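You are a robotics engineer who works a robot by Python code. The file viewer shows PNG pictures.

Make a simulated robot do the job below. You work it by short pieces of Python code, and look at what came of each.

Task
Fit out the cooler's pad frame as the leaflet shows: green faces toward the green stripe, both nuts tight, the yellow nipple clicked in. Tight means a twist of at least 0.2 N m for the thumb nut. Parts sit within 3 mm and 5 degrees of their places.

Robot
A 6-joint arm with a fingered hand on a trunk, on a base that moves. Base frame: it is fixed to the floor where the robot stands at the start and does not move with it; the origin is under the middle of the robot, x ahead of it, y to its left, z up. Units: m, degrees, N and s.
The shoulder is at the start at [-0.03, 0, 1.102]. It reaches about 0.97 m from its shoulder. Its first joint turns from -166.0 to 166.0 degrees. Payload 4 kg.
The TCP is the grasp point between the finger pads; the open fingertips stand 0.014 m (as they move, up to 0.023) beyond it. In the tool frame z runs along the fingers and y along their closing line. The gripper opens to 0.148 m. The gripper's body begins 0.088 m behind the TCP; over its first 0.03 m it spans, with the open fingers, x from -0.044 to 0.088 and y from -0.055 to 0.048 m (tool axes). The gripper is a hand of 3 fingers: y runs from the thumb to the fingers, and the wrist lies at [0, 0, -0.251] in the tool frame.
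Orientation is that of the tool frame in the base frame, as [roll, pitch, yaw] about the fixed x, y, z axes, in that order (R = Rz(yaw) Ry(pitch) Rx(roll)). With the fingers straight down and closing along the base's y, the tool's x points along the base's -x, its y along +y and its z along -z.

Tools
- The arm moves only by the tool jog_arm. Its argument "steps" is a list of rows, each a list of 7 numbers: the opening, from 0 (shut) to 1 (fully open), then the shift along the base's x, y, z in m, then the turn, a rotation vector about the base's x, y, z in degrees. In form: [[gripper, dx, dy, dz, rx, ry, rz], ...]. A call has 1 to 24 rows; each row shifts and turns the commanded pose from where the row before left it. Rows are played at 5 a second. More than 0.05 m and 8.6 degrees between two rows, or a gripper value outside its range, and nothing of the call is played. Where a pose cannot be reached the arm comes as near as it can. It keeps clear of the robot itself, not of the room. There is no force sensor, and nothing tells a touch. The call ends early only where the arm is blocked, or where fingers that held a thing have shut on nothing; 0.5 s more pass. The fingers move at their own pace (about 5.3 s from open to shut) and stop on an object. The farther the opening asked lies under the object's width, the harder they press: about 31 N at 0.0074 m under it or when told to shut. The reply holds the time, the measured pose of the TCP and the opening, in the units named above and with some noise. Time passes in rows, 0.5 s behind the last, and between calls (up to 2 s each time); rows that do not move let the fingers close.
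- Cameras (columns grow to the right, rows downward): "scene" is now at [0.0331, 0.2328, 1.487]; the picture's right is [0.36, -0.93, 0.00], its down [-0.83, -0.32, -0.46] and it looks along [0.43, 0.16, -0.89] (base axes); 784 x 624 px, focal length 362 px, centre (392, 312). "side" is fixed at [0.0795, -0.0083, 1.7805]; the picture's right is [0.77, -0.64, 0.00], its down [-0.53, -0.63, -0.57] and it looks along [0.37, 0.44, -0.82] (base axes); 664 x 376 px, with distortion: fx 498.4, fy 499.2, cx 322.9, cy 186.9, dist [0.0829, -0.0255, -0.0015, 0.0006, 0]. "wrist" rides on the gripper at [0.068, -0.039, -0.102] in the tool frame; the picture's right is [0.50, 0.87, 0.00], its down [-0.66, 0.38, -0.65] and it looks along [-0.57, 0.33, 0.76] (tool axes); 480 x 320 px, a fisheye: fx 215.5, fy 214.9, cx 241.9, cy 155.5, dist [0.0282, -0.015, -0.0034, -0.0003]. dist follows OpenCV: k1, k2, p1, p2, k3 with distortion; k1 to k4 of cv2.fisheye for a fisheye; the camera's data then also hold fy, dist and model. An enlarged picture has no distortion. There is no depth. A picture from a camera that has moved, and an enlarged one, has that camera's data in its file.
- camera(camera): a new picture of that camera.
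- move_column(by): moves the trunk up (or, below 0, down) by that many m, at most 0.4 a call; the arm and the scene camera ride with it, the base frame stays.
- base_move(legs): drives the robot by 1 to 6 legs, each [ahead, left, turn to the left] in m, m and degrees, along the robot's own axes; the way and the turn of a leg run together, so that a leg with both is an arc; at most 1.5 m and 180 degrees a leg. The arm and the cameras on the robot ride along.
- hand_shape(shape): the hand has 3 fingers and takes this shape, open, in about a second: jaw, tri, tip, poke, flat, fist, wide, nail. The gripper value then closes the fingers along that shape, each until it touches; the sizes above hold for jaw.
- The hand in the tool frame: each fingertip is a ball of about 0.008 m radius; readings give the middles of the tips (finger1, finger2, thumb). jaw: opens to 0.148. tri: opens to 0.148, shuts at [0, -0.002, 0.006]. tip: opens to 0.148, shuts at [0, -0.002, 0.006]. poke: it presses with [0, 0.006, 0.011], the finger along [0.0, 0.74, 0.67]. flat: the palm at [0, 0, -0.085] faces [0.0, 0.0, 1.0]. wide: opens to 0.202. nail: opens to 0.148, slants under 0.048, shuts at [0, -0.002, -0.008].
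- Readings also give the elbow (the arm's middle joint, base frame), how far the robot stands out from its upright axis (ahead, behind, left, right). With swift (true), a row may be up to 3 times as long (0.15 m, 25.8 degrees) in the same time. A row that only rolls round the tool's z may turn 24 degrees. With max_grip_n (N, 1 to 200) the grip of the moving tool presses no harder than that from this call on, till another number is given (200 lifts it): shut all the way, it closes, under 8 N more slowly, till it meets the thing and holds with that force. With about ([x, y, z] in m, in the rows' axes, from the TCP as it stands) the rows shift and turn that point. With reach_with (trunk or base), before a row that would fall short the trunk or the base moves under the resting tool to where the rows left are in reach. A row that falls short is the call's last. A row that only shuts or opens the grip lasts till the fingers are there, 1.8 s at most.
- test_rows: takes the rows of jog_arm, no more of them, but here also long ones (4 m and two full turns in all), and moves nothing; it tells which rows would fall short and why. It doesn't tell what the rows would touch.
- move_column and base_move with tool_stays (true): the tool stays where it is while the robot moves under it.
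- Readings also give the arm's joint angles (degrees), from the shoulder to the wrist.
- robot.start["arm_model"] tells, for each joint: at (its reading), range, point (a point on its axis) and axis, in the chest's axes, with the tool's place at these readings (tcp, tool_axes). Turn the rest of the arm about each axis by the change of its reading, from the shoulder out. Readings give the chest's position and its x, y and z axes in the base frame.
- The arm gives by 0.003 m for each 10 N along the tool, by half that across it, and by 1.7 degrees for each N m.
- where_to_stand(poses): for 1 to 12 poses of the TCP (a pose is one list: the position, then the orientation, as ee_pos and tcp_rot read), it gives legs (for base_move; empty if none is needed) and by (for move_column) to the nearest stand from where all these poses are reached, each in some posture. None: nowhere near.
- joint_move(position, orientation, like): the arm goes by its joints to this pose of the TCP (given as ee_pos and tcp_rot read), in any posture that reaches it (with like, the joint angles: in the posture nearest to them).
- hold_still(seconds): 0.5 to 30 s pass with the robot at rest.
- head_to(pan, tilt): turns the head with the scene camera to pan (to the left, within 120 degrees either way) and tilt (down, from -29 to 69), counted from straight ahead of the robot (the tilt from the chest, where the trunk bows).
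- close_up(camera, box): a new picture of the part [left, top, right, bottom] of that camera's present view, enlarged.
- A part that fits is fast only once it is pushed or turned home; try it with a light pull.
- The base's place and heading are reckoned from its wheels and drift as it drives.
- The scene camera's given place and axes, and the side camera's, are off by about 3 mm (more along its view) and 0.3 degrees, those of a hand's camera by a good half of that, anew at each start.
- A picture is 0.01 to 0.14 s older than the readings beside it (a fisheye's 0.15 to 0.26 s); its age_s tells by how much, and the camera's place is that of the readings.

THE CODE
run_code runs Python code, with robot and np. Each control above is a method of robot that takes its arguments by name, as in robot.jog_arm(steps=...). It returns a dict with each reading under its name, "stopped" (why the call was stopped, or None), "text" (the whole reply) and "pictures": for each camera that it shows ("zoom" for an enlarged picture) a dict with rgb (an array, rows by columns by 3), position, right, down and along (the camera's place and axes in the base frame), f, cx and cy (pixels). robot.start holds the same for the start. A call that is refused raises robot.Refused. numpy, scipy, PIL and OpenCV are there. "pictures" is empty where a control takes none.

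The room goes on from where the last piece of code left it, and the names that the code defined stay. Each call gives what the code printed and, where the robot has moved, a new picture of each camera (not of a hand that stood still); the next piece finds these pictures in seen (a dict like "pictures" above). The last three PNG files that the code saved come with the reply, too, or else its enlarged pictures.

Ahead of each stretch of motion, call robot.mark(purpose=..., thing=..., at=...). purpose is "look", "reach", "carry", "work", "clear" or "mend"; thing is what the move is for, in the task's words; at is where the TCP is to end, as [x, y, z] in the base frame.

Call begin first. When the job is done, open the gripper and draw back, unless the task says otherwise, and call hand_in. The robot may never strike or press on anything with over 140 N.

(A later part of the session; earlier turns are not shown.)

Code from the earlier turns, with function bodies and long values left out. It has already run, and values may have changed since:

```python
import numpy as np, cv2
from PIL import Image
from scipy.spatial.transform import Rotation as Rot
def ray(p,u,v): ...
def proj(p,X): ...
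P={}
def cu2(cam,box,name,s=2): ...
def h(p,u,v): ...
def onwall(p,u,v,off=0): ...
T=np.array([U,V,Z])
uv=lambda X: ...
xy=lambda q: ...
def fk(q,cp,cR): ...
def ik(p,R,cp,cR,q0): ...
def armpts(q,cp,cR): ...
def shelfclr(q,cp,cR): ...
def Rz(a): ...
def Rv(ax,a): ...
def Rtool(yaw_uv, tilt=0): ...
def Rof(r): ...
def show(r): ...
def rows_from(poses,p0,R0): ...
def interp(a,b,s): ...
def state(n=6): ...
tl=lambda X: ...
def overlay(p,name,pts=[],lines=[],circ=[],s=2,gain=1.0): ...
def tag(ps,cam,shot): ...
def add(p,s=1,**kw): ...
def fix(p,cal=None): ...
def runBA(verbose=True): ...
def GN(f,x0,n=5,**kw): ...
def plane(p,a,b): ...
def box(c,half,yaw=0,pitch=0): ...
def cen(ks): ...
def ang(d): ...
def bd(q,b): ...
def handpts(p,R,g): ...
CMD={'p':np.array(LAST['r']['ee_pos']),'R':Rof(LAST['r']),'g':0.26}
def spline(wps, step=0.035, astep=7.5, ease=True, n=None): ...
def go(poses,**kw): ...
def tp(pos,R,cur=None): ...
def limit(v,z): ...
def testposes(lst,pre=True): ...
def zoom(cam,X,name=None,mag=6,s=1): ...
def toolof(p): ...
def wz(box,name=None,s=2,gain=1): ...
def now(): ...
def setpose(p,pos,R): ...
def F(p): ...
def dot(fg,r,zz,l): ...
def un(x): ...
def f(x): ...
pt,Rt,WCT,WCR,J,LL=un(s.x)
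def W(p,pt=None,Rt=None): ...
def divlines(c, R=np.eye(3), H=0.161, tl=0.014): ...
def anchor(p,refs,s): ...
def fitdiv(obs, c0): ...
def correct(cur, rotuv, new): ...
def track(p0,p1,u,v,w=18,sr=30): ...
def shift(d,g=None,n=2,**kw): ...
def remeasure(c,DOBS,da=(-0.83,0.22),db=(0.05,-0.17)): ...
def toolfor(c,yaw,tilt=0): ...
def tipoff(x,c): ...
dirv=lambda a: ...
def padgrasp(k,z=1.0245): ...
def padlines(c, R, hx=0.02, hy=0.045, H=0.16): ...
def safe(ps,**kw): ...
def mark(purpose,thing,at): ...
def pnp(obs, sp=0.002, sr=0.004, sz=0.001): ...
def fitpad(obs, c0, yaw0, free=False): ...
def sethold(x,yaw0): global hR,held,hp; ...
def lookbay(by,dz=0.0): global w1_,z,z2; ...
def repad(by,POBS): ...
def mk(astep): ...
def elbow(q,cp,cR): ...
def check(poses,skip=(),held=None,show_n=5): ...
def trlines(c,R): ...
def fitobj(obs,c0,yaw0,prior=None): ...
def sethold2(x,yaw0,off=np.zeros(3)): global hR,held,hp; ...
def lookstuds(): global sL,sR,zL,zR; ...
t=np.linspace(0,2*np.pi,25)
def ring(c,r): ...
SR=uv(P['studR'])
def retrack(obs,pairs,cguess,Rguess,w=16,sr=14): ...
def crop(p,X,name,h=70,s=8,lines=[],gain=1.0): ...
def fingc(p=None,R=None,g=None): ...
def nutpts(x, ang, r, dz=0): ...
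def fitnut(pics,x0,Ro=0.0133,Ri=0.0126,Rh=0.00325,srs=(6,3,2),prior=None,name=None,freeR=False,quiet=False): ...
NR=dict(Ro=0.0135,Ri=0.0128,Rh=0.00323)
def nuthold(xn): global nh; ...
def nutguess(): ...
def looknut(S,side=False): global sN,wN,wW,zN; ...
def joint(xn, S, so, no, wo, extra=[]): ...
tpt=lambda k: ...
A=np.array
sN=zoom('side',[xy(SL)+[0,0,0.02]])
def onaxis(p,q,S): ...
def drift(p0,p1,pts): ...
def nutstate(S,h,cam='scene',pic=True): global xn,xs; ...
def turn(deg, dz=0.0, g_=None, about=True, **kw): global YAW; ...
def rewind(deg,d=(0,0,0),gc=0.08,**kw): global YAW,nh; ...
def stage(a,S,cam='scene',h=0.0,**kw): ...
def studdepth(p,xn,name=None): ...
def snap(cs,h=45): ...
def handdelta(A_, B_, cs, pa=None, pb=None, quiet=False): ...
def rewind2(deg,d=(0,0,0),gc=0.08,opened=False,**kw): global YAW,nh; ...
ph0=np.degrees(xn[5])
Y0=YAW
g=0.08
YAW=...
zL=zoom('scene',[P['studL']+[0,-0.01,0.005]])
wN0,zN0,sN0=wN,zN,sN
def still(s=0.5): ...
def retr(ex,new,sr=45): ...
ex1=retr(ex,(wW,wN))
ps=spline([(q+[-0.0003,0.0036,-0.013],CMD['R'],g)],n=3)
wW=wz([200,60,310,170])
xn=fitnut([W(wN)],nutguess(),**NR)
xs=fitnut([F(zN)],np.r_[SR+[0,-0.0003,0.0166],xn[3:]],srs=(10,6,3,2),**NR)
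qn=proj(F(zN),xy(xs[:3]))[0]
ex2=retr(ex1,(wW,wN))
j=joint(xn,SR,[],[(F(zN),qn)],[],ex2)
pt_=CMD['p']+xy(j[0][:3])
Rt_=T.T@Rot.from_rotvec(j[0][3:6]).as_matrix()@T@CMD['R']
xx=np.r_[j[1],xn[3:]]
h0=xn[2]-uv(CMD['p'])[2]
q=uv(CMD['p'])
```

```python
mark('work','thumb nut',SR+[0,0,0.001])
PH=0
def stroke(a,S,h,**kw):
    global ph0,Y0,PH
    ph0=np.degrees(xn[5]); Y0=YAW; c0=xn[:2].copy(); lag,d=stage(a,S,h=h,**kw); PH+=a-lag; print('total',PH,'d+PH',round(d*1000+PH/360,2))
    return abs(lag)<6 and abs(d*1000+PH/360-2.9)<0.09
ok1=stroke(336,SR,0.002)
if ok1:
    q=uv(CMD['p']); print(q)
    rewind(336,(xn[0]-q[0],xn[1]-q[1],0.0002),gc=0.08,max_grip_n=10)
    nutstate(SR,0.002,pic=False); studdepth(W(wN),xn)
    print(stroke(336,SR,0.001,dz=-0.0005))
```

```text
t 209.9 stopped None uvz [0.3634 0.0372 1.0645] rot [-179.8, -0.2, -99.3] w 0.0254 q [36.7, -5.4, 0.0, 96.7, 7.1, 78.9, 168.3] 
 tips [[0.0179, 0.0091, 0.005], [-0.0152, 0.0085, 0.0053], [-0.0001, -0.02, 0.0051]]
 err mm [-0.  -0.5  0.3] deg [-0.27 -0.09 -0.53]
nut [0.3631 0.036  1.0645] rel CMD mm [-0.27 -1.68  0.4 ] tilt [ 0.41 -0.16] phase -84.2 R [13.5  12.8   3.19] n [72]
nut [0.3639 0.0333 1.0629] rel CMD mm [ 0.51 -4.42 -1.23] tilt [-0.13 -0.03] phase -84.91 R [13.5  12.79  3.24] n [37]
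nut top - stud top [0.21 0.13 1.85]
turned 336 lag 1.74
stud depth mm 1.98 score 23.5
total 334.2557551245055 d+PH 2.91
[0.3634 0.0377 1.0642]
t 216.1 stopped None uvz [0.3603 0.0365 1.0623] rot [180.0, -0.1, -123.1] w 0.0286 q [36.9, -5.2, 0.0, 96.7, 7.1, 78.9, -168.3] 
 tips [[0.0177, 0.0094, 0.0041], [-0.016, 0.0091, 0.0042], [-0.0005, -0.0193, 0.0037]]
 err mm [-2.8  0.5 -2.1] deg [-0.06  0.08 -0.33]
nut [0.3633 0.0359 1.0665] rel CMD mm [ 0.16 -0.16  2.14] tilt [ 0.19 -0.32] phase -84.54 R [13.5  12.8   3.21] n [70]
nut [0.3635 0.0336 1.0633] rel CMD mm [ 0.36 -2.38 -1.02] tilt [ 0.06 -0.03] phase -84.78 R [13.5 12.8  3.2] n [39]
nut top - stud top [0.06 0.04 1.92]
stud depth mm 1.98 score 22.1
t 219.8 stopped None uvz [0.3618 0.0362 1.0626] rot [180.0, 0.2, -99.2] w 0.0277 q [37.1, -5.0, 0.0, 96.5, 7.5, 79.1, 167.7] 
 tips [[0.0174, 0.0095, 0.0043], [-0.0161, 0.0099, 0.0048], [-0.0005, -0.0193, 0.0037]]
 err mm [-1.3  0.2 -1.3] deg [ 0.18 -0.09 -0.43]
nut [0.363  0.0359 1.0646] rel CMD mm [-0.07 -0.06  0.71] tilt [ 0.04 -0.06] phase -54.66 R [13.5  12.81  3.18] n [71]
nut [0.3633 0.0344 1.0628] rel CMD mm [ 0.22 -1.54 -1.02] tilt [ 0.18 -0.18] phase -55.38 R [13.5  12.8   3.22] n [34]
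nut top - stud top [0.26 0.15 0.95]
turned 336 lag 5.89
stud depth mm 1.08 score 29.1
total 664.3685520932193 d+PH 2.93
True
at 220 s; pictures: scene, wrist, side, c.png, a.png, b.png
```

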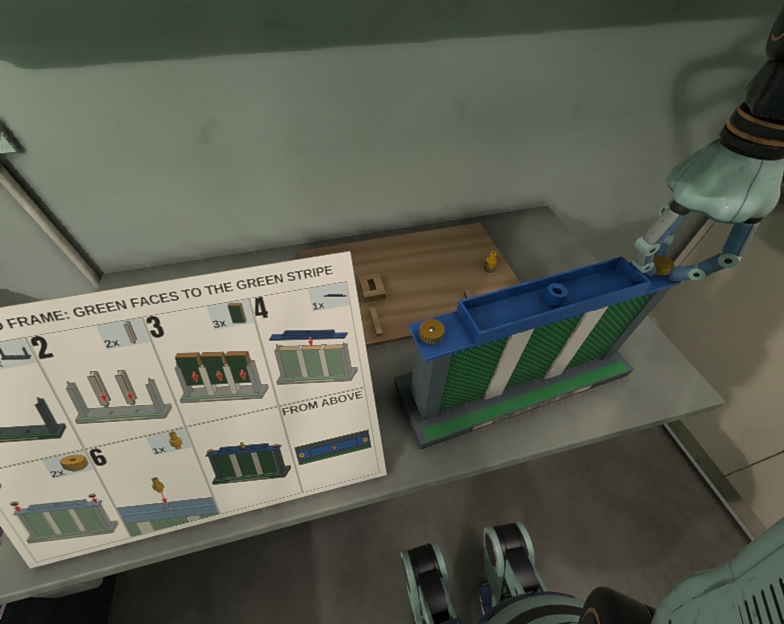

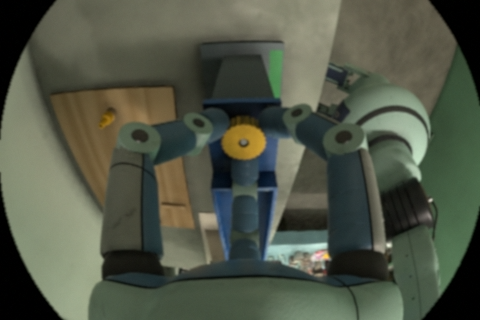

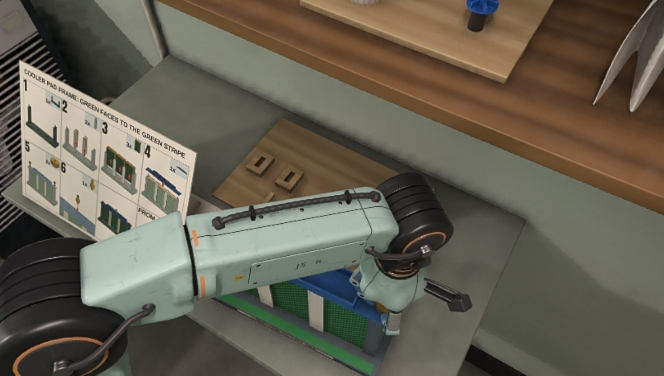

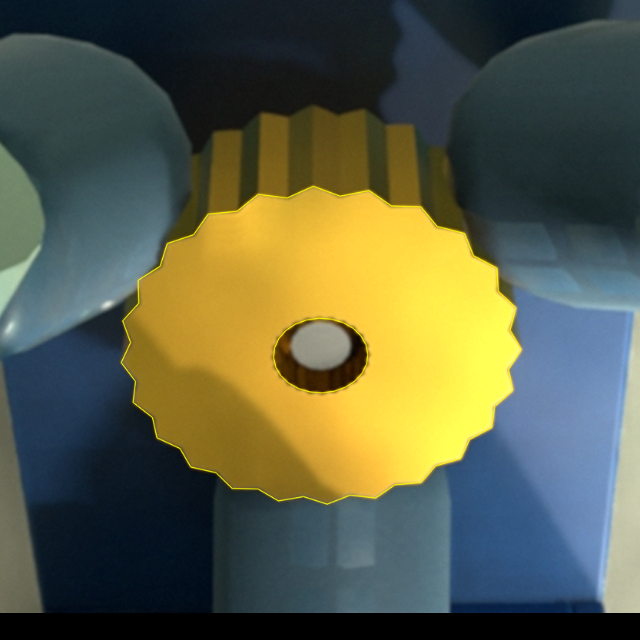

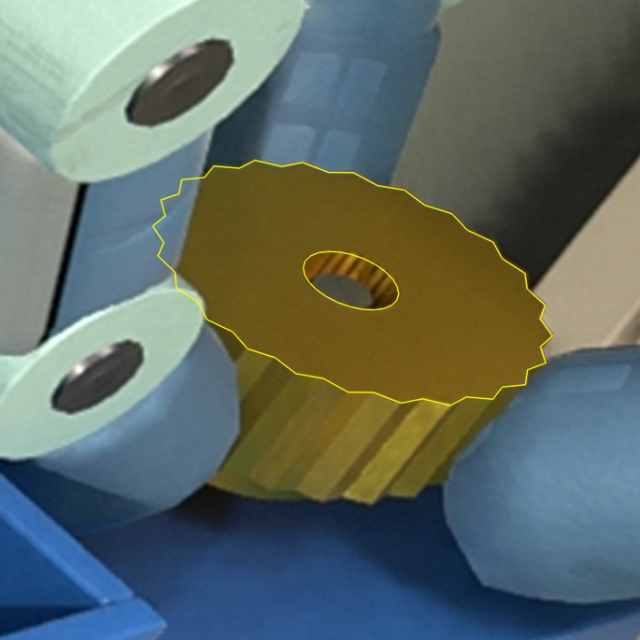

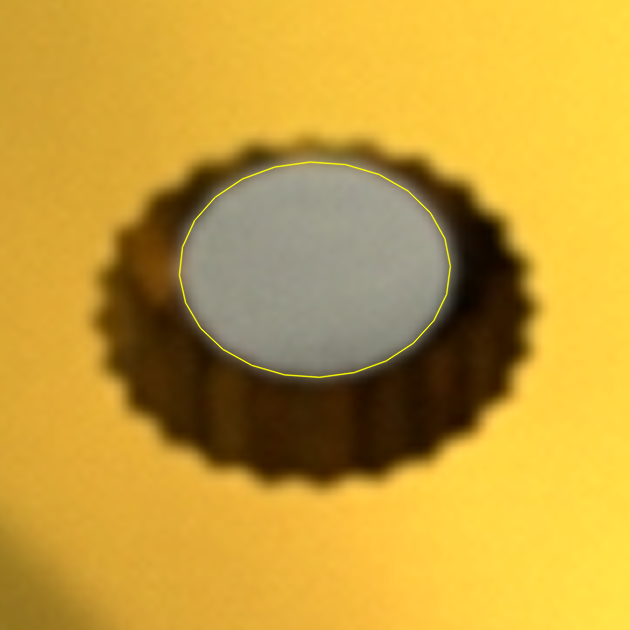

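```python
def stroke(a,S,h,**kw):
    global ph0,Y0,PH
    ph0=np.degrees(xn[5]); Y0=YAW; lag,d=stage(a,S,h=h,**kw); PH+=a-lag; print('total',PH,'d+PH',round(d*1000+PH/360,2))
    return abs(lag)<7.4 and abs(d*1000+PH/360-2.92)<0.09
for h in (0.0002,-0.0007):
    rewind2(336,(0,0,0.0),gc=0.08,max_grip_n=10)
    nutstate(SR,h+0.0009,pic=False); studdepth(W(wN),xn)
    okk=stroke(336,SR,h,dz=-0.0002 if h>0 else 0,about=False)
    if not okk: break
```

```text
t 224.6 stopped None uvz [0.3609 0.0355 1.0643] rot [179.8, -0.2, -123.0] w 0.0284 q [37.0, -5.1, 0.0, 96.3, 7.2, 79.5, -168.4] 
 tips [[0.0154, 0.0086, 0.0035], [-0.0172, 0.0099, 0.0041], [-0.0005, -0.0193, 0.0037]]
 err mm [-2.2 -0.4  0.4] deg [ 0.03  0.28 -0.23]
nut [0.3636 0.0357 1.0626] rel CMD mm [ 0.57 -0.28 -1.26] tilt [ 0.09 -0.44] phase -56.02 R [13.5 12.8  3.2] n [57]
nut [0.3628 0.0348 1.0632] rel CMD mm [-0.3  -1.18 -0.63] tilt [ 0.26 -0.07] phase -56.44 R [13.5  12.81  3.23] n [32]
nut top - stud top [0.03 0.02 0.97]
stud depth mm 1.04 score 32.6
t 228.4 stopped None uvz [0.3626 0.0368 1.0636] rot [180.0, 0.1, -99.1] w 0.0279 q [37.0, -5.2, 0.0, 96.5, 7.3, 79.2, 167.8] 
 tips [[0.0166, 0.0104, 0.0038], [-0.0163, 0.0102, 0.004], [0.0003, -0.0192, 0.0046]]
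 err mm [-0.5  0.9 -0.1] deg [ 0.09 -0.05 -0.33]
nut [0.3632 0.0361 1.0624] rel CMD mm [ 0.14  0.15 -1.29] tilt [ 0.27 -0.07] phase -30.84 R [13.5  12.8   3.21] n [63]
nut [0.3619 0.0347 1.0619] rel CMD mm [-1.21 -1.19 -1.77] tilt [-0.51 -4.61] phase -25.19 R [13.5  12.8   3.19] n [16]
nut top - stud top [-0.64 -0.38 -0.67]
turned 336 lag 1.18
stud depth mm 0.1 score 37.3
total 999.1925559811824 d+PH 2.88
t 233.7 stopped None uvz [0.3615 0.0353 1.0632] rot [-180.0, 0.1, -123.2] w 0.0231 q [37.3, -5.2, 0.0, 96.5, 7.5, 79.1, -168.4] 
 tips [[0.0163, 0.0084, 0.0055], [-0.0167, 0.0111, 0.0051], [-0.0002, -0.0182, 0.0061]]
 err mm [-1.6 -0.6 -0.5] deg [ 0.06 -0.08 -0.43]
nut [0.3634 0.0367 1.0617] rel CMD mm [ 0.36  0.72 -1.91] tilt [0.05 0.07] phase -30.59 R [13.5 12.8  3.2] n [64]
nut [0.3624 0.036  1.0629] rel CMD mm [-0.7   0.04 -0.74] tilt [-0.68  0.49] phase -31.36 R [13.5  12.82  3.22] n [30]
nut top - stud top [ 0.28  0.17 -0.15]
stud depth mm 0.1 score 33.0
t 237.3 stopped None uvz [0.3619 0.0372 1.0642] rot [-179.9, 0.1, -99.4] w 0.0238 q [37.1, -5.1, 0.0, 96.4, 7.4, 79.2, 168.0] 
 tips [[0.0163, 0.0084, 0.0055], [-0.0167, 0.0111, 0.0051], [0.0009, -0.0176, 0.0047]]
 err mm [-1.2  1.3  0.5] deg [ 0.04 -0.13 -0.63]
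nut [0.3632 0.0365 1.062 ] rel CMD mm [ 0.17  0.55 -1.64] tilt [ 0.2  -0.12] phase -4.05 R [13.5  12.8   3.19] n [62]
nut [0.3642 0.033  1.0598] rel CMD mm [ 1.12 -2.93 -3.89] tilt [-0.54  0.02] phase -4.2 R [13.5  12.79  3.21] n [43]
nut top - stud top [ 0.31  0.18 -1.06]
turned 336 lag 2.54
stud depth mm -0.82 score 34.4
total 1332.6550306384997 d+PH 2.88
at 237 s; pictures: scene, wrist, side, c.png, a.png, b.png
```

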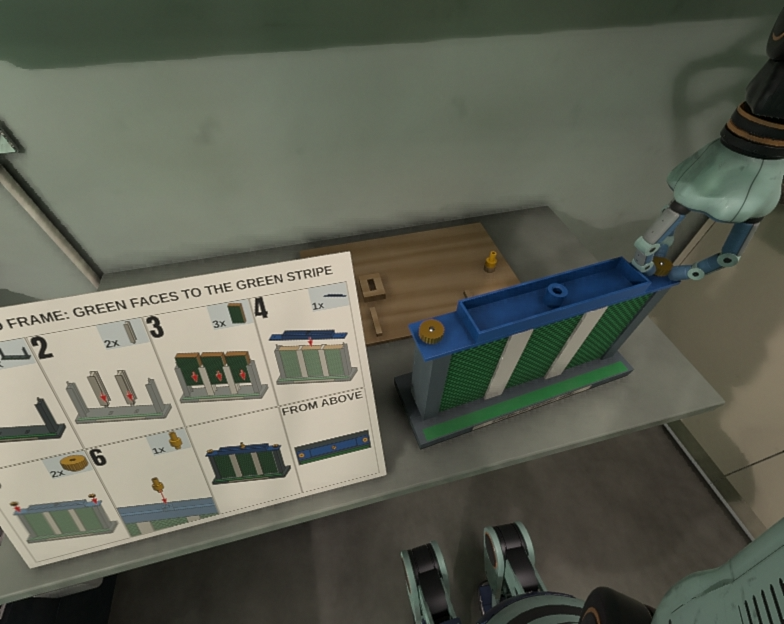

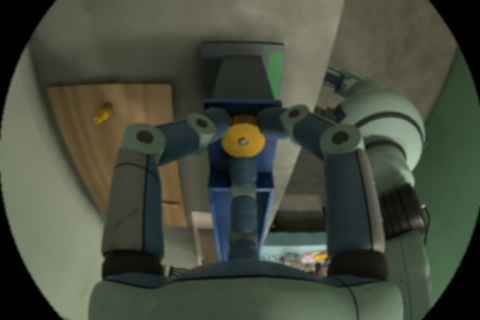

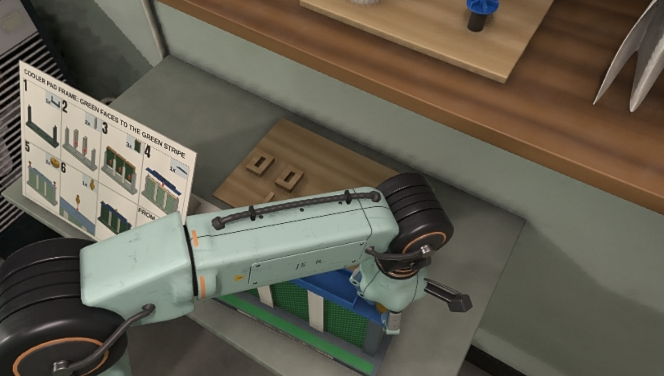

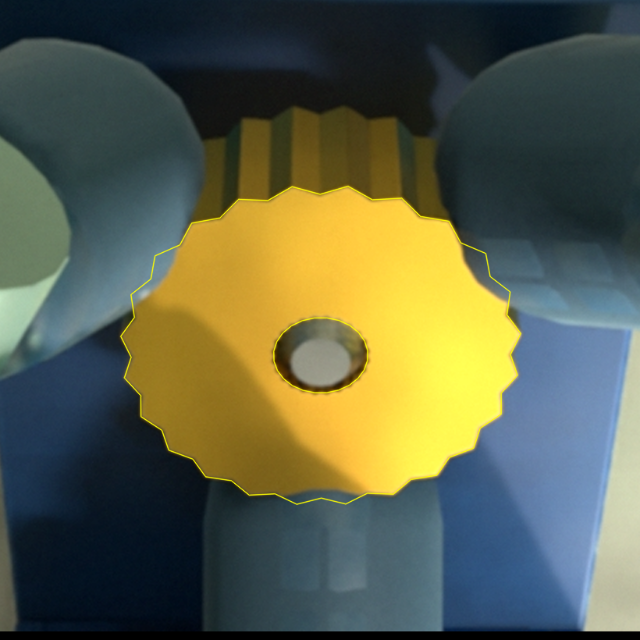

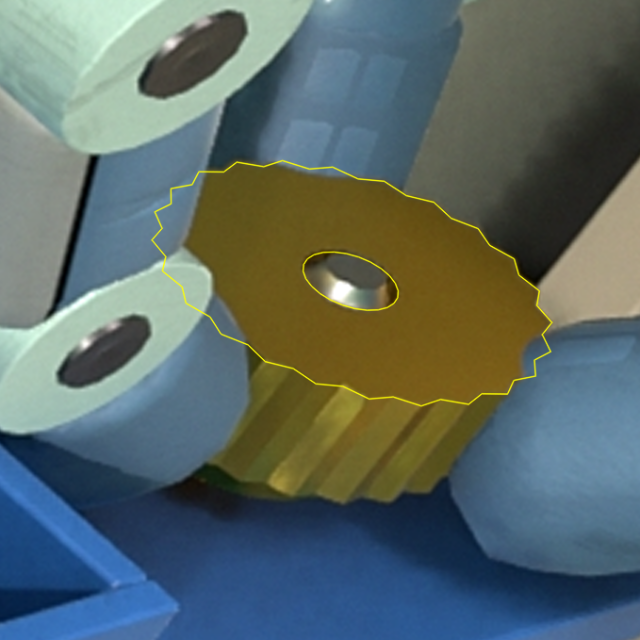

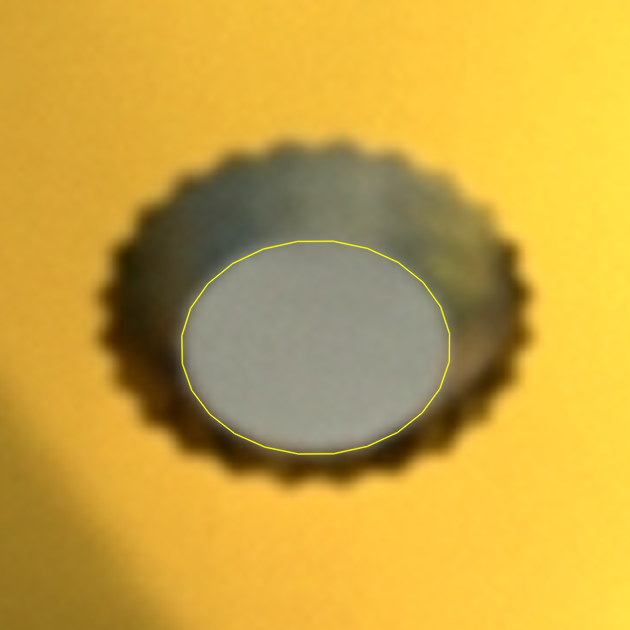

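```python
rewind2(336,(0,0.0003,-0.0008),gc=0.08,max_grip_n=10)
nutstate(SR,-0.0008,pic=False); studdepth(W(wN),xn)
stroke(126,SR,-0.0011,about=False)
def step(a,dz=0,g_=0.05,**kw):
    global YAW
    n=int(np.ceil(a/8.5)); p=CMD['p']+[0,0,dz]
    ps=[(p,Rtool(YAW-a*(i+1)/n),g_) for i in range(n)]; go(ps+ps[-1:]*2,**kw); YAW-=a
    nutstate(SR,-0.0012); studdepth(W(wN),xn,'b.png')
step(12,dz=-0.0008,max_grip_n=18)
```

```text
t 243.0 stopped None uvz [0.3634 0.0371 1.0634] rot [-179.8, -0.1, -122.9] w 0.0192 q [36.8, -5.1, 0.0, 96.5, 7.2, 79.0, -168.1] 
 tips [[0.0176, 0.0102, 0.0055], [-0.0147, 0.0089, 0.0052], [-0.0001, -0.0174, 0.0066]]
 err mm [0.4 0.9 0.5] deg [-0.22 -0.05 -0.13]
nut [0.3617 0.036  1.0615] rel CMD mm [-1.37 -0.26 -1.34] tilt [ 0.07 -0.17] phase -4.36 R [13.5 12.8  3.2] n [67]
nut [0.3623 0.0359 1.062 ] rel CMD mm [-0.76 -0.35 -0.81] tilt [-0.12 -0.13] phase -4.32 R [13.5  12.81  3.24] n [41]
nut top - stud top [ 0.2   0.12 -1.  ]
stud depth mm -0.82 score 32.7
t 244.8 stopped None uvz [0.3608 0.0355 1.0625] rot [-179.8, 0.0, 110.9] w 0.0185 q [37.0, -5.0, 0.0, 96.4, 7.1, 79.3, -42.1] 
 tips [[0.0172, 0.0097, 0.0057], [-0.0152, 0.0103, 0.0047], [0.0002, -0.0177, 0.007]]
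 err mm [-2.3 -0.7 -0.4] deg [-0.01  0.2  -0.33]
nut [0.3638 0.037  1.0607] rel CMD mm [ 0.73  0.77 -2.19] tilt [-0.15 -0.44] phase -127.17 R [13.5 12.8  3.2] n [52]
nut [0.3635 0.0342 1.0603] rel CMD mm [ 0.39 -1.99 -2.54] tilt [-0.12 -0.08] phase -127.11 R [13.5  12.79  3.26] n [37]
nut top - stud top [ 0.32  0.19 -1.43]
turned 126 lag 3.19
stud depth mm -1.18 score 26.5
total 1455.46115825849 d+PH 2.86
t 245.6 stopped None uvz [0.3613 0.0362 1.063 ] rot [-179.8, 0.0, 98.8] w 0.0184 q [37.1, -5.0, 0.0, 96.5, 7.2, 79.4, -30.2] 
 tips [[0.0171, 0.0098, 0.0063], [-0.0152, 0.0103, 0.0047], [-0.0005, -0.0179, 0.0062]]
 err mm [-1.8  0.   0.9] deg [ 0.03  0.2  -0.43] chest [-0.0984, 0.2403, 0.981]
nut [0.3642 0.037  1.0603] rel CMD mm [ 1.16  0.78 -1.8 ] tilt [-0.34 -0.32] phase -139.46 R [13.5  12.8   3.24] n [55]
nut [0.3634 0.0343 1.0603] rel CMD mm [ 0.37 -1.9  -1.73] tilt [-0.14 -0.59] phase -139.81 R [13.5  12.8   3.23] n [35]
nut top - stud top [ 0.34  0.21 -1.48]
stud depth mm -1.22 score 28.4
at 246 s; pictures: scene, wrist, side, c.png, a.png, b.png
```

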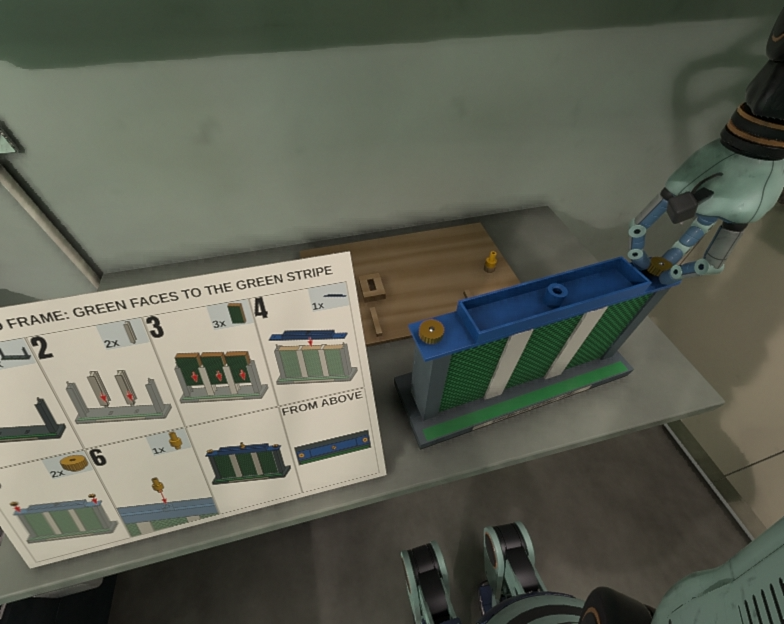

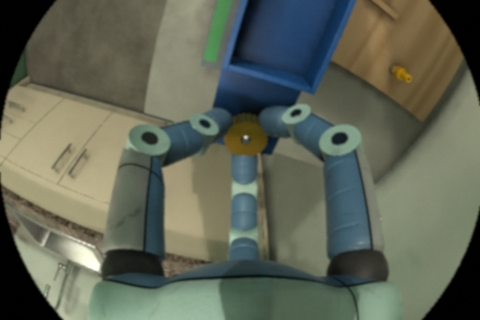

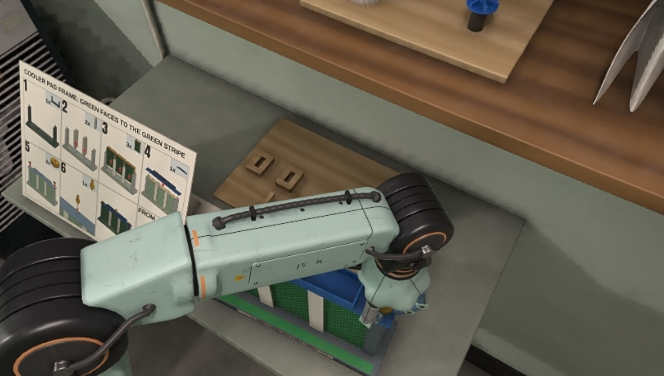

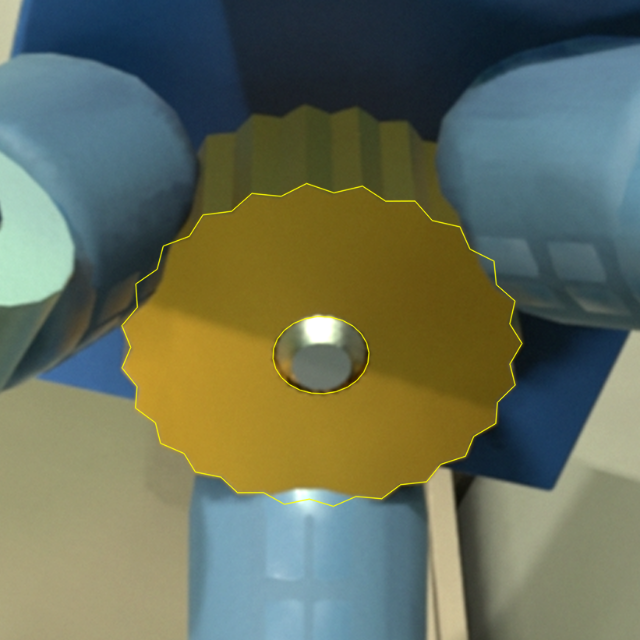

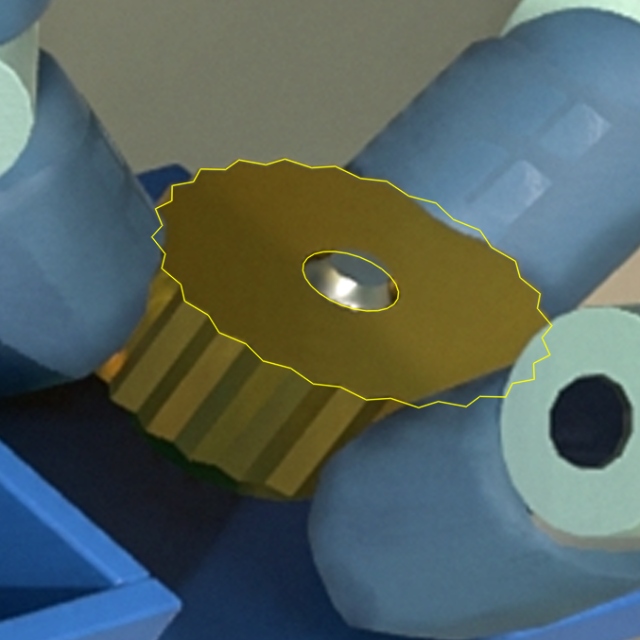

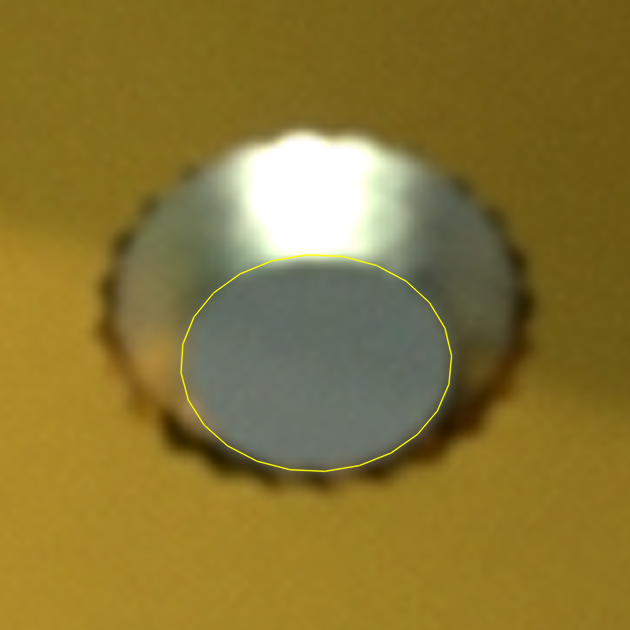

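```python
for i in range(3):
    p0=np.degrees(xs[5]); step(12); adv=(p0-np.degrees(xs[5])+1.5)%15-1.5; print('YAW',YAW,'nut advanced',round(adv,2),'wrist-world',round(np.degrees(xn[5]-xs[5]),2))
    if adv<9: break
```

```text
t 246.5 stopped None uvz [0.3609 0.0364 1.063 ] rot [-180.0, -0.2, 87.0] w 0.0185 q [37.3, -5.2, 0.0, 96.8, 7.5, 79.1, -18.6] 
 tips [[0.0171, 0.0091, 0.006], [-0.0137, 0.0103, 0.0052], [-0.0005, -0.0179, 0.0062]]
 err mm [-2.2  0.1  0.9] deg [ 0.19 -0.07 -0.23] chest [-0.0984, 0.2402, 0.981]
nut [0.3647 0.0369 1.0602] rel CMD mm [ 1.58  0.66 -1.83] tilt [-0.46  0.07] phase -147.37 R [13.5  12.8   3.21] n [56]
nut [0.3634 0.0346 1.0605] rel CMD mm [ 0.31 -1.67 -1.55] tilt [ 0.35 -0.27] phase -147.39 R [13.5  12.8   3.23] n [35]
nut top - stud top [ 0.4   0.24 -1.45]
stud depth mm -1.2 score 30.0
YAW -21 nut advanced 7.57 wrist-world 0.02
at 247 s; pictures: scene, wrist, side, c.png, a.png, b.png
```

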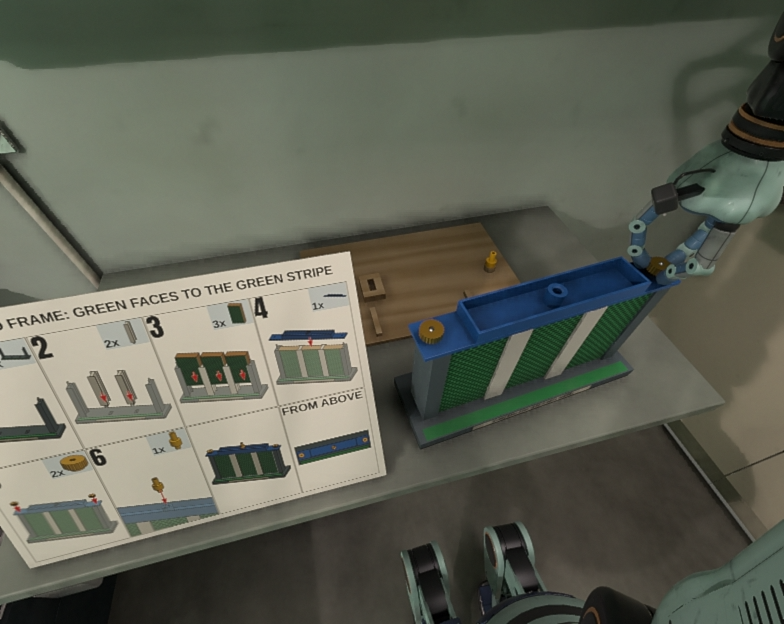

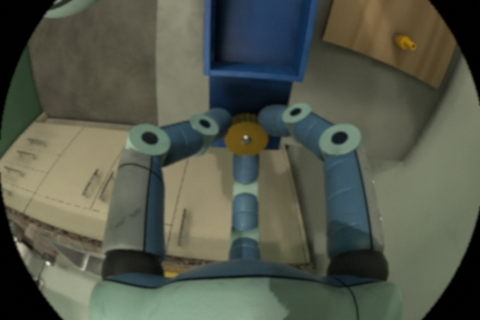

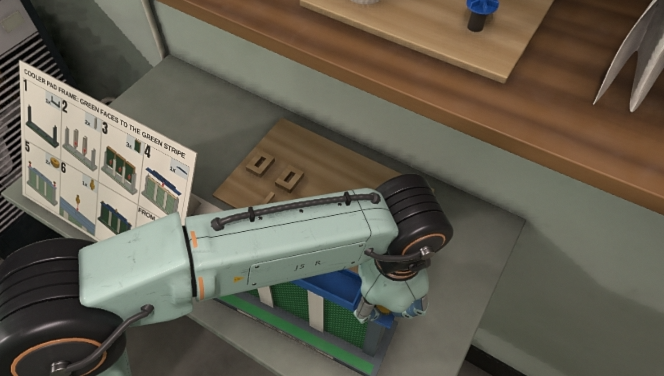

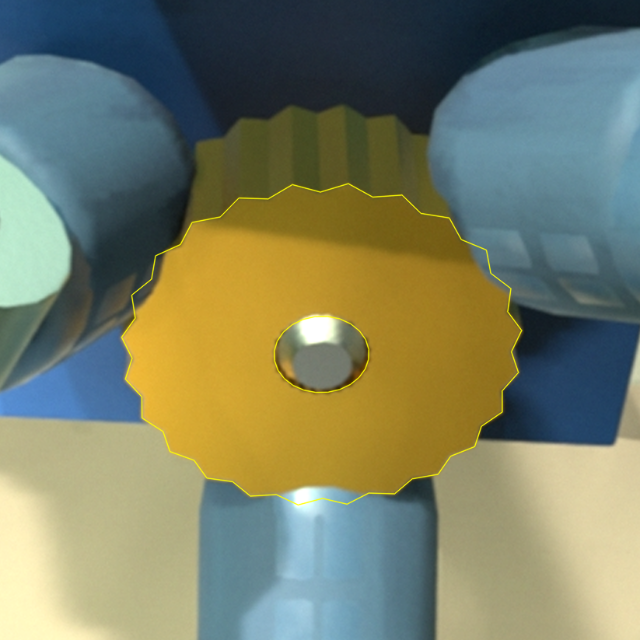

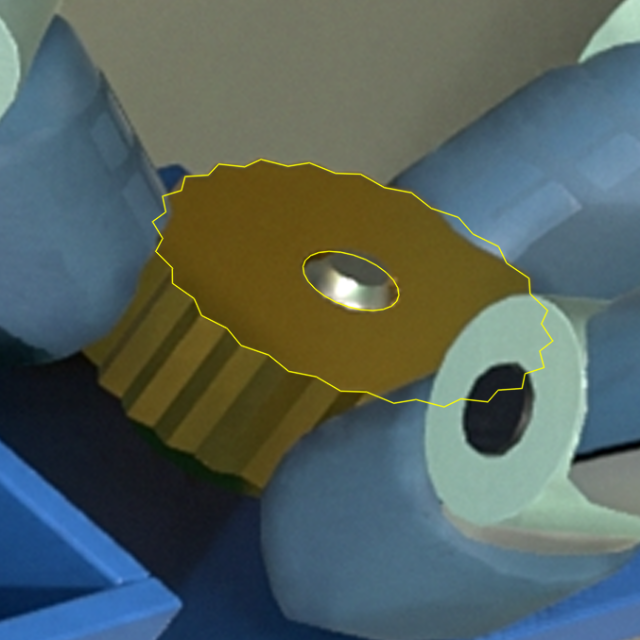

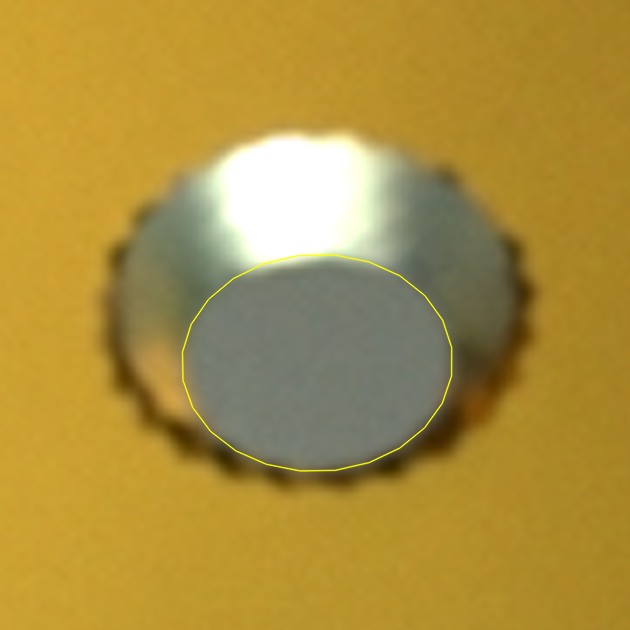

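```python
for i in range(2):
    p0=np.degrees(xs[5]); step(12); adv=(p0-np.degrees(xs[5])+1.5)%15-1.5; print('YAW',YAW,'nut advanced',round(adv,2),'wrist-world',round(np.degrees(xn[5]-xs[5]),2))
    if adv<1.5: break
```

```text
t 247.4 stopped None uvz [0.3613 0.0374 1.0623] rot [-179.7, 0.2, 74.8] w 0.0183 q [36.7, -5.0, 0.0, 96.5, 6.9, 79.4, -5.8] 
 tips [[0.0159, 0.0061, 0.0057], [-0.015, 0.0123, 0.0052], [-0.0005, -0.0179, 0.0062]]
 err mm [-1.8  1.1  0.2] deg [-0.    0.36 -0.43] chest [-0.0986, 0.2405, 0.981]
nut [0.3637 0.0359 1.0604] rel CMD mm [ 0.66 -0.35 -1.6 ] tilt [-0.51 -0.09] phase -166.12 R [13.5  12.8   3.24] n [58]
nut [0.3628 0.0351 1.061 ] rel CMD mm [-0.27 -1.18 -1.02] tilt [-0.31 -0.  ] phase -165.49 R [13.5  12.81  3.24] n [27]
nut top - stud top [ 0.19  0.11 -1.39]
stud depth mm -1.2 score 27.9
YAW -33 nut advanced 3.1 wrist-world -0.63
t 248.3 stopped None uvz [0.3617 0.0373 1.0624] rot [-179.6, 0.1, 63.0] w 0.0179 q [36.9, -4.9, 0.0, 96.3, 7.2, 79.5, 5.8] 
 tips [[0.0159, 0.0061, 0.0057], [-0.015, 0.0123, 0.0052], [-0.0005, -0.0179, 0.0062]]
 err mm [-1.3  1.1  0.3] deg [ 0.21  0.35 -0.23] chest [-0.0986, 0.2409, 0.981]
nut [0.3631 0.0356 1.0603] rel CMD mm [ 0.06 -0.58 -1.73] tilt [-0.29 -0.09] phase -173.87 R [13.5  12.8   3.22] n [58]
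nut [0.3645 0.0322 1.0591] rel CMD mm [ 1.41 -3.99 -2.95] tilt [-0.03  0.4 ] phase -174.56 R [13.5  12.78  3.23] n [17]
nut top - stud top [ 0.19  0.11 -1.19]
stud depth mm -1.26 score 29.0
YAW -45 nut advanced 9.07 wrist-world 0.69
at 248 s; pictures: scene, wrist, side, c.png, a.png, b.png
```

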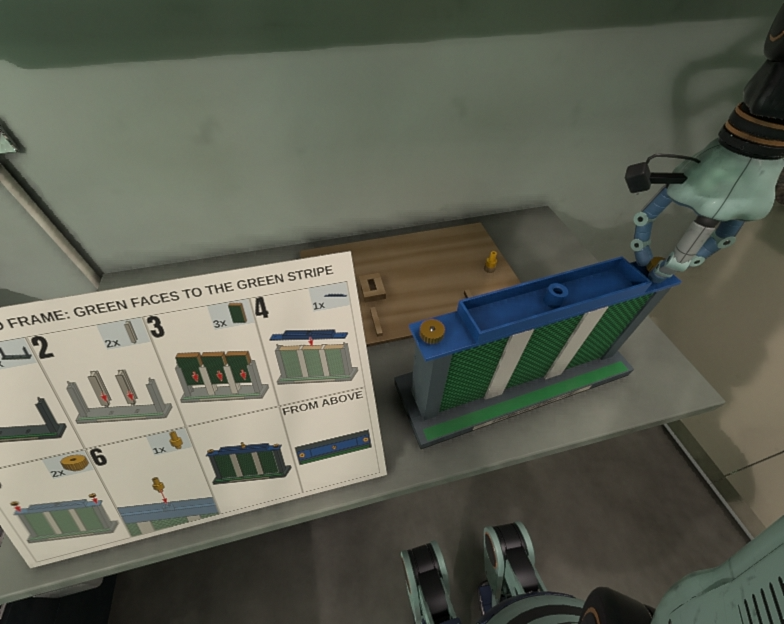

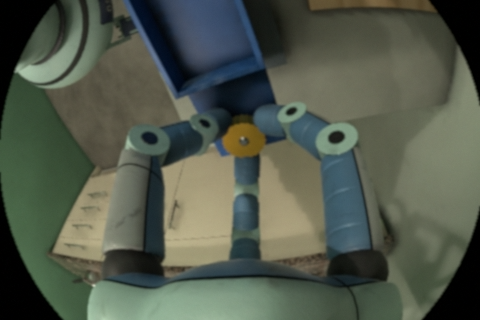

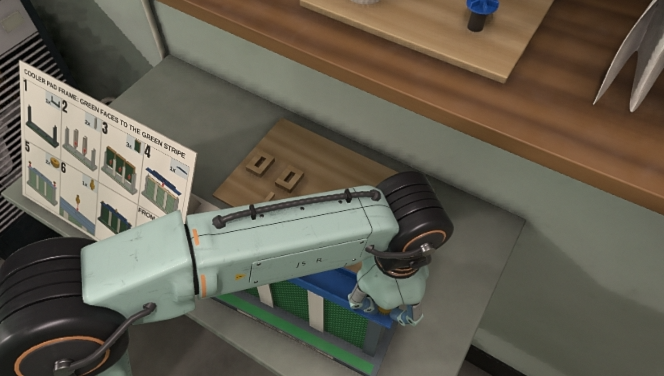

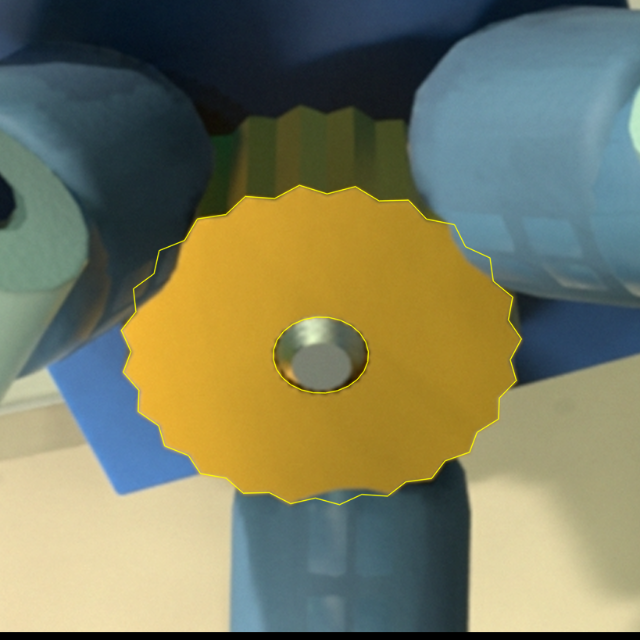

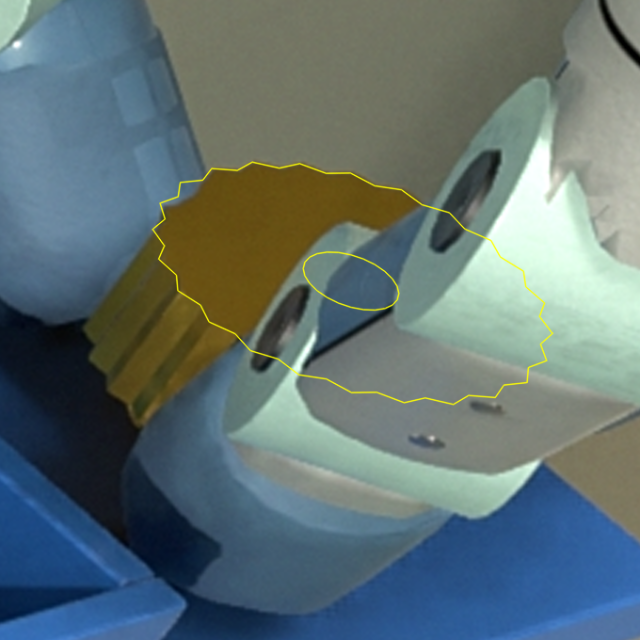

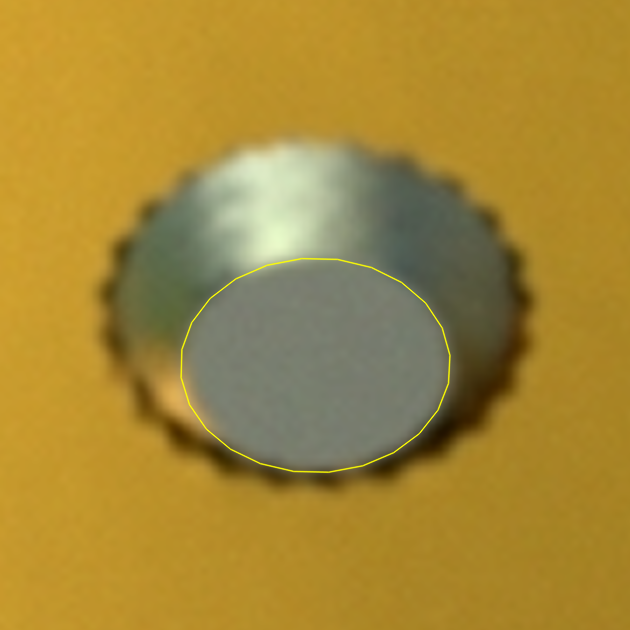

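```python
def handdelta(A_,B_,cs,quiet=False,name=None):
    pa=(CMD['p'],CMD['R']); ob=[]; ims=[]
    H=[(X,r) for X,r in handpts(CMD['p'],CMD['R'],0.17)[:-1]]
    for a,b,c in zip(A_,B_,cs):
        def G(p):
            g_=cv2.cvtColor(p['rgb'],cv2.COLOR_RGB2GRAY).astype('f4'); g_=cv2.GaussianBlur(g_,(0,0),1.5); return np.clip((g_-g_.mean())/g_.std()*45+120,0,255).astype('uint8')
        ga,gb=G(a),G(b); m=np.zeros_like(ga); m[25:-25,25:-25]=1; wa=W(a,*pa)
        f0=cv2.goodFeaturesToTrack(ga,14,0.15,20,mask=m,blockSize=11)
        if f0 is None: continue
        def free(q):
            o,d=ray(wa,*q); return min(np.linalg.norm(np.cross(X-o,d))-r if (X-o)@d>0 else 1 for X,r in H)>0.004
        f0=f0[[free(q+0.5) for q in f0[:,0]]]
        if not len(f0): continue
        f1,st,er=cv2.calcOpticalFlowPyrLK(ga,gb,f0,None,winSize=(31,31),maxLevel=2)
        k=st.ravel()==1; X=[]
        for q in f0[k,0]:
            o,d=ray(wa,*(q+0.5)); X.append(o+d*(min((c[2]-o[2])/d[2],2.5) if d[2]<-0.05 else 2.5))
        ob.append((b,A(X),f1[k,0]+0.5))
        im=cv2.cvtColor(ga,cv2.COLOR_GRAY2RGB)
        for p0,p1 in zip(f0[k,0],f1[k,0]): cv2.circle(im,tuple(int(v) for v in p0),3,(255,0,0),-1); cv2.line(im,tuple(int(v) for v in p0),tuple(int(v) for v in p0+5*(p1-p0)),(255,255,0),1)
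        ims.append(cv2.resize(im,(400,400)))
        if not quiet: print(c,k.sum(),np.median(f1[k,0]-f0[k,0],0).round(2),np.std(f1[k,0]-f0[k,0],0).round(2))
    def f(x): return np.concatenate([(proj(W(b,pa[0]+xy(x[:3]),Rot.from_rotvec(xy(x[3:])).as_matrix()@pa[1]),X)-q).ravel() for b,X,q in ob])
    x=np.zeros(6); w=1
    for i in range(6):
        x=GN(lambda x:np.r_[f(x)*w,x[:3]/0.005],x,n=2).x; w=1/np.sqrt(1+(f(x)/0.3)**2)
    if name: Image.fromarray(np.vstack([np.hstack((ims+[ims[0]*0]*3)[i:i+3]) for i in range(0,len(ims),3)])).save(name)
    print('hand moved mm',(x[:3]*1000).round(2),'deg',np.degrees(x[3:]).round(3),'mad',np.median(abs(f(x))).round(2)); return x
cs=[(60,50,0.55),(115,42,0.1),(70,205,0.6),(215,60,1.06),(330,42,0.867),(415,80,0.85),(195,215,0.5)]
A1=snap(cs,40); zA=zoom('scene',[CMD['p']+CMD['R']@WCT]); sA=zoom('side',[CMD['p']+[0,0,0.05]]); zLa=zoom('scene',[P['studL']+[0,-0.01,0.005]]); pA=np.degrees(xn[5]); zNa=zN
go([(CMD['p'],CMD['R'],0.21)]*2)
B1=snap(cs,40); zB=zoom('scene',[CMD['p']+CMD['R']@WCT]); sB=zoom('side',[CMD['p']+[0,0,0.05]]); zLb=zoom('scene',[P['studL']+[0,-0.01,0.005]])
nutstate(SR,-0.0012); print('nut phase in hand',np.degrees(xn[5])-pA); studdepth(W(wN),xn)
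handdelta(A1,B1,cs,name='b.png')
print(drift(zL,zLa,[(278,520),(20,365)]),drift(zL,zLb,[(278,520),(20,365)]))
```

```text
t 249.6 stopped None uvz [0.3613 0.0362 1.062 ] rot [-179.7, 0.1, 62.8] w 0.0336 q [37.0, -5.0, 0.0, 96.5, 7.2, 79.2, 5.8] 
 tips [[0.0216, 0.0128, 0.0049], [-0.0202, 0.0124, 0.0056], [-0.0002, -0.0239, 0.0063]]
 err mm [-1.8  0.  -0.1] deg [ 0.14  0.28 -0.43] chest [-0.0984, 0.2406, 0.981]
nut [0.3632 0.0367 1.0607] rel CMD mm [ 0.13  0.43 -1.38] tilt [-0.48  0.03] phase -173.46 R [13.5  12.8   3.22] n [67]
nut [0.363  0.0345 1.0608] rel CMD mm [-0.07 -1.68 -1.21] tilt [-0.21  0.69] phase -173.99 R [13.5  12.8   3.24] n [27]
nut top - stud top [ 0.11  0.07 -1.23]
nut phase in hand 0.4121516531079408
stud depth mm -1.22 score 31.3
(60, 50, 0.55) 10 [-0.96  3.55] [2.4  1.81]
(115, 42, 0.1) 14 [-1.2   6.51] [5.6  8.84]
(70, 205, 0.6) 9 [12.28  3.37] [2.13 0.45]
(215, 60, 1.06) 1 [-9.9  -2.62] [0. 0.]
(330, 42, 0.867) 1 [ -2.83 -11.15] [0. 0.]
(415, 80, 0.85) 5 [  1.16 -10.27] [2.42 3.11]
(195, 215, 0.5) 3 [12.64  1.19] [0.4  1.75]
hand moved mm [-0.02 -1.2  -0.63] deg [-0.109 -0.089 -0.854] mad 0.29
[array([2.32, 0.19, 0.98]), array([ 1.34, -0.23,  0.98])] [array([0.23, 0.32, 0.99]), array([ 0.03, -0.03,  1.  ])]
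at 250 s; pictures: scene, wrist, side, c.png, a.png, b.png
```

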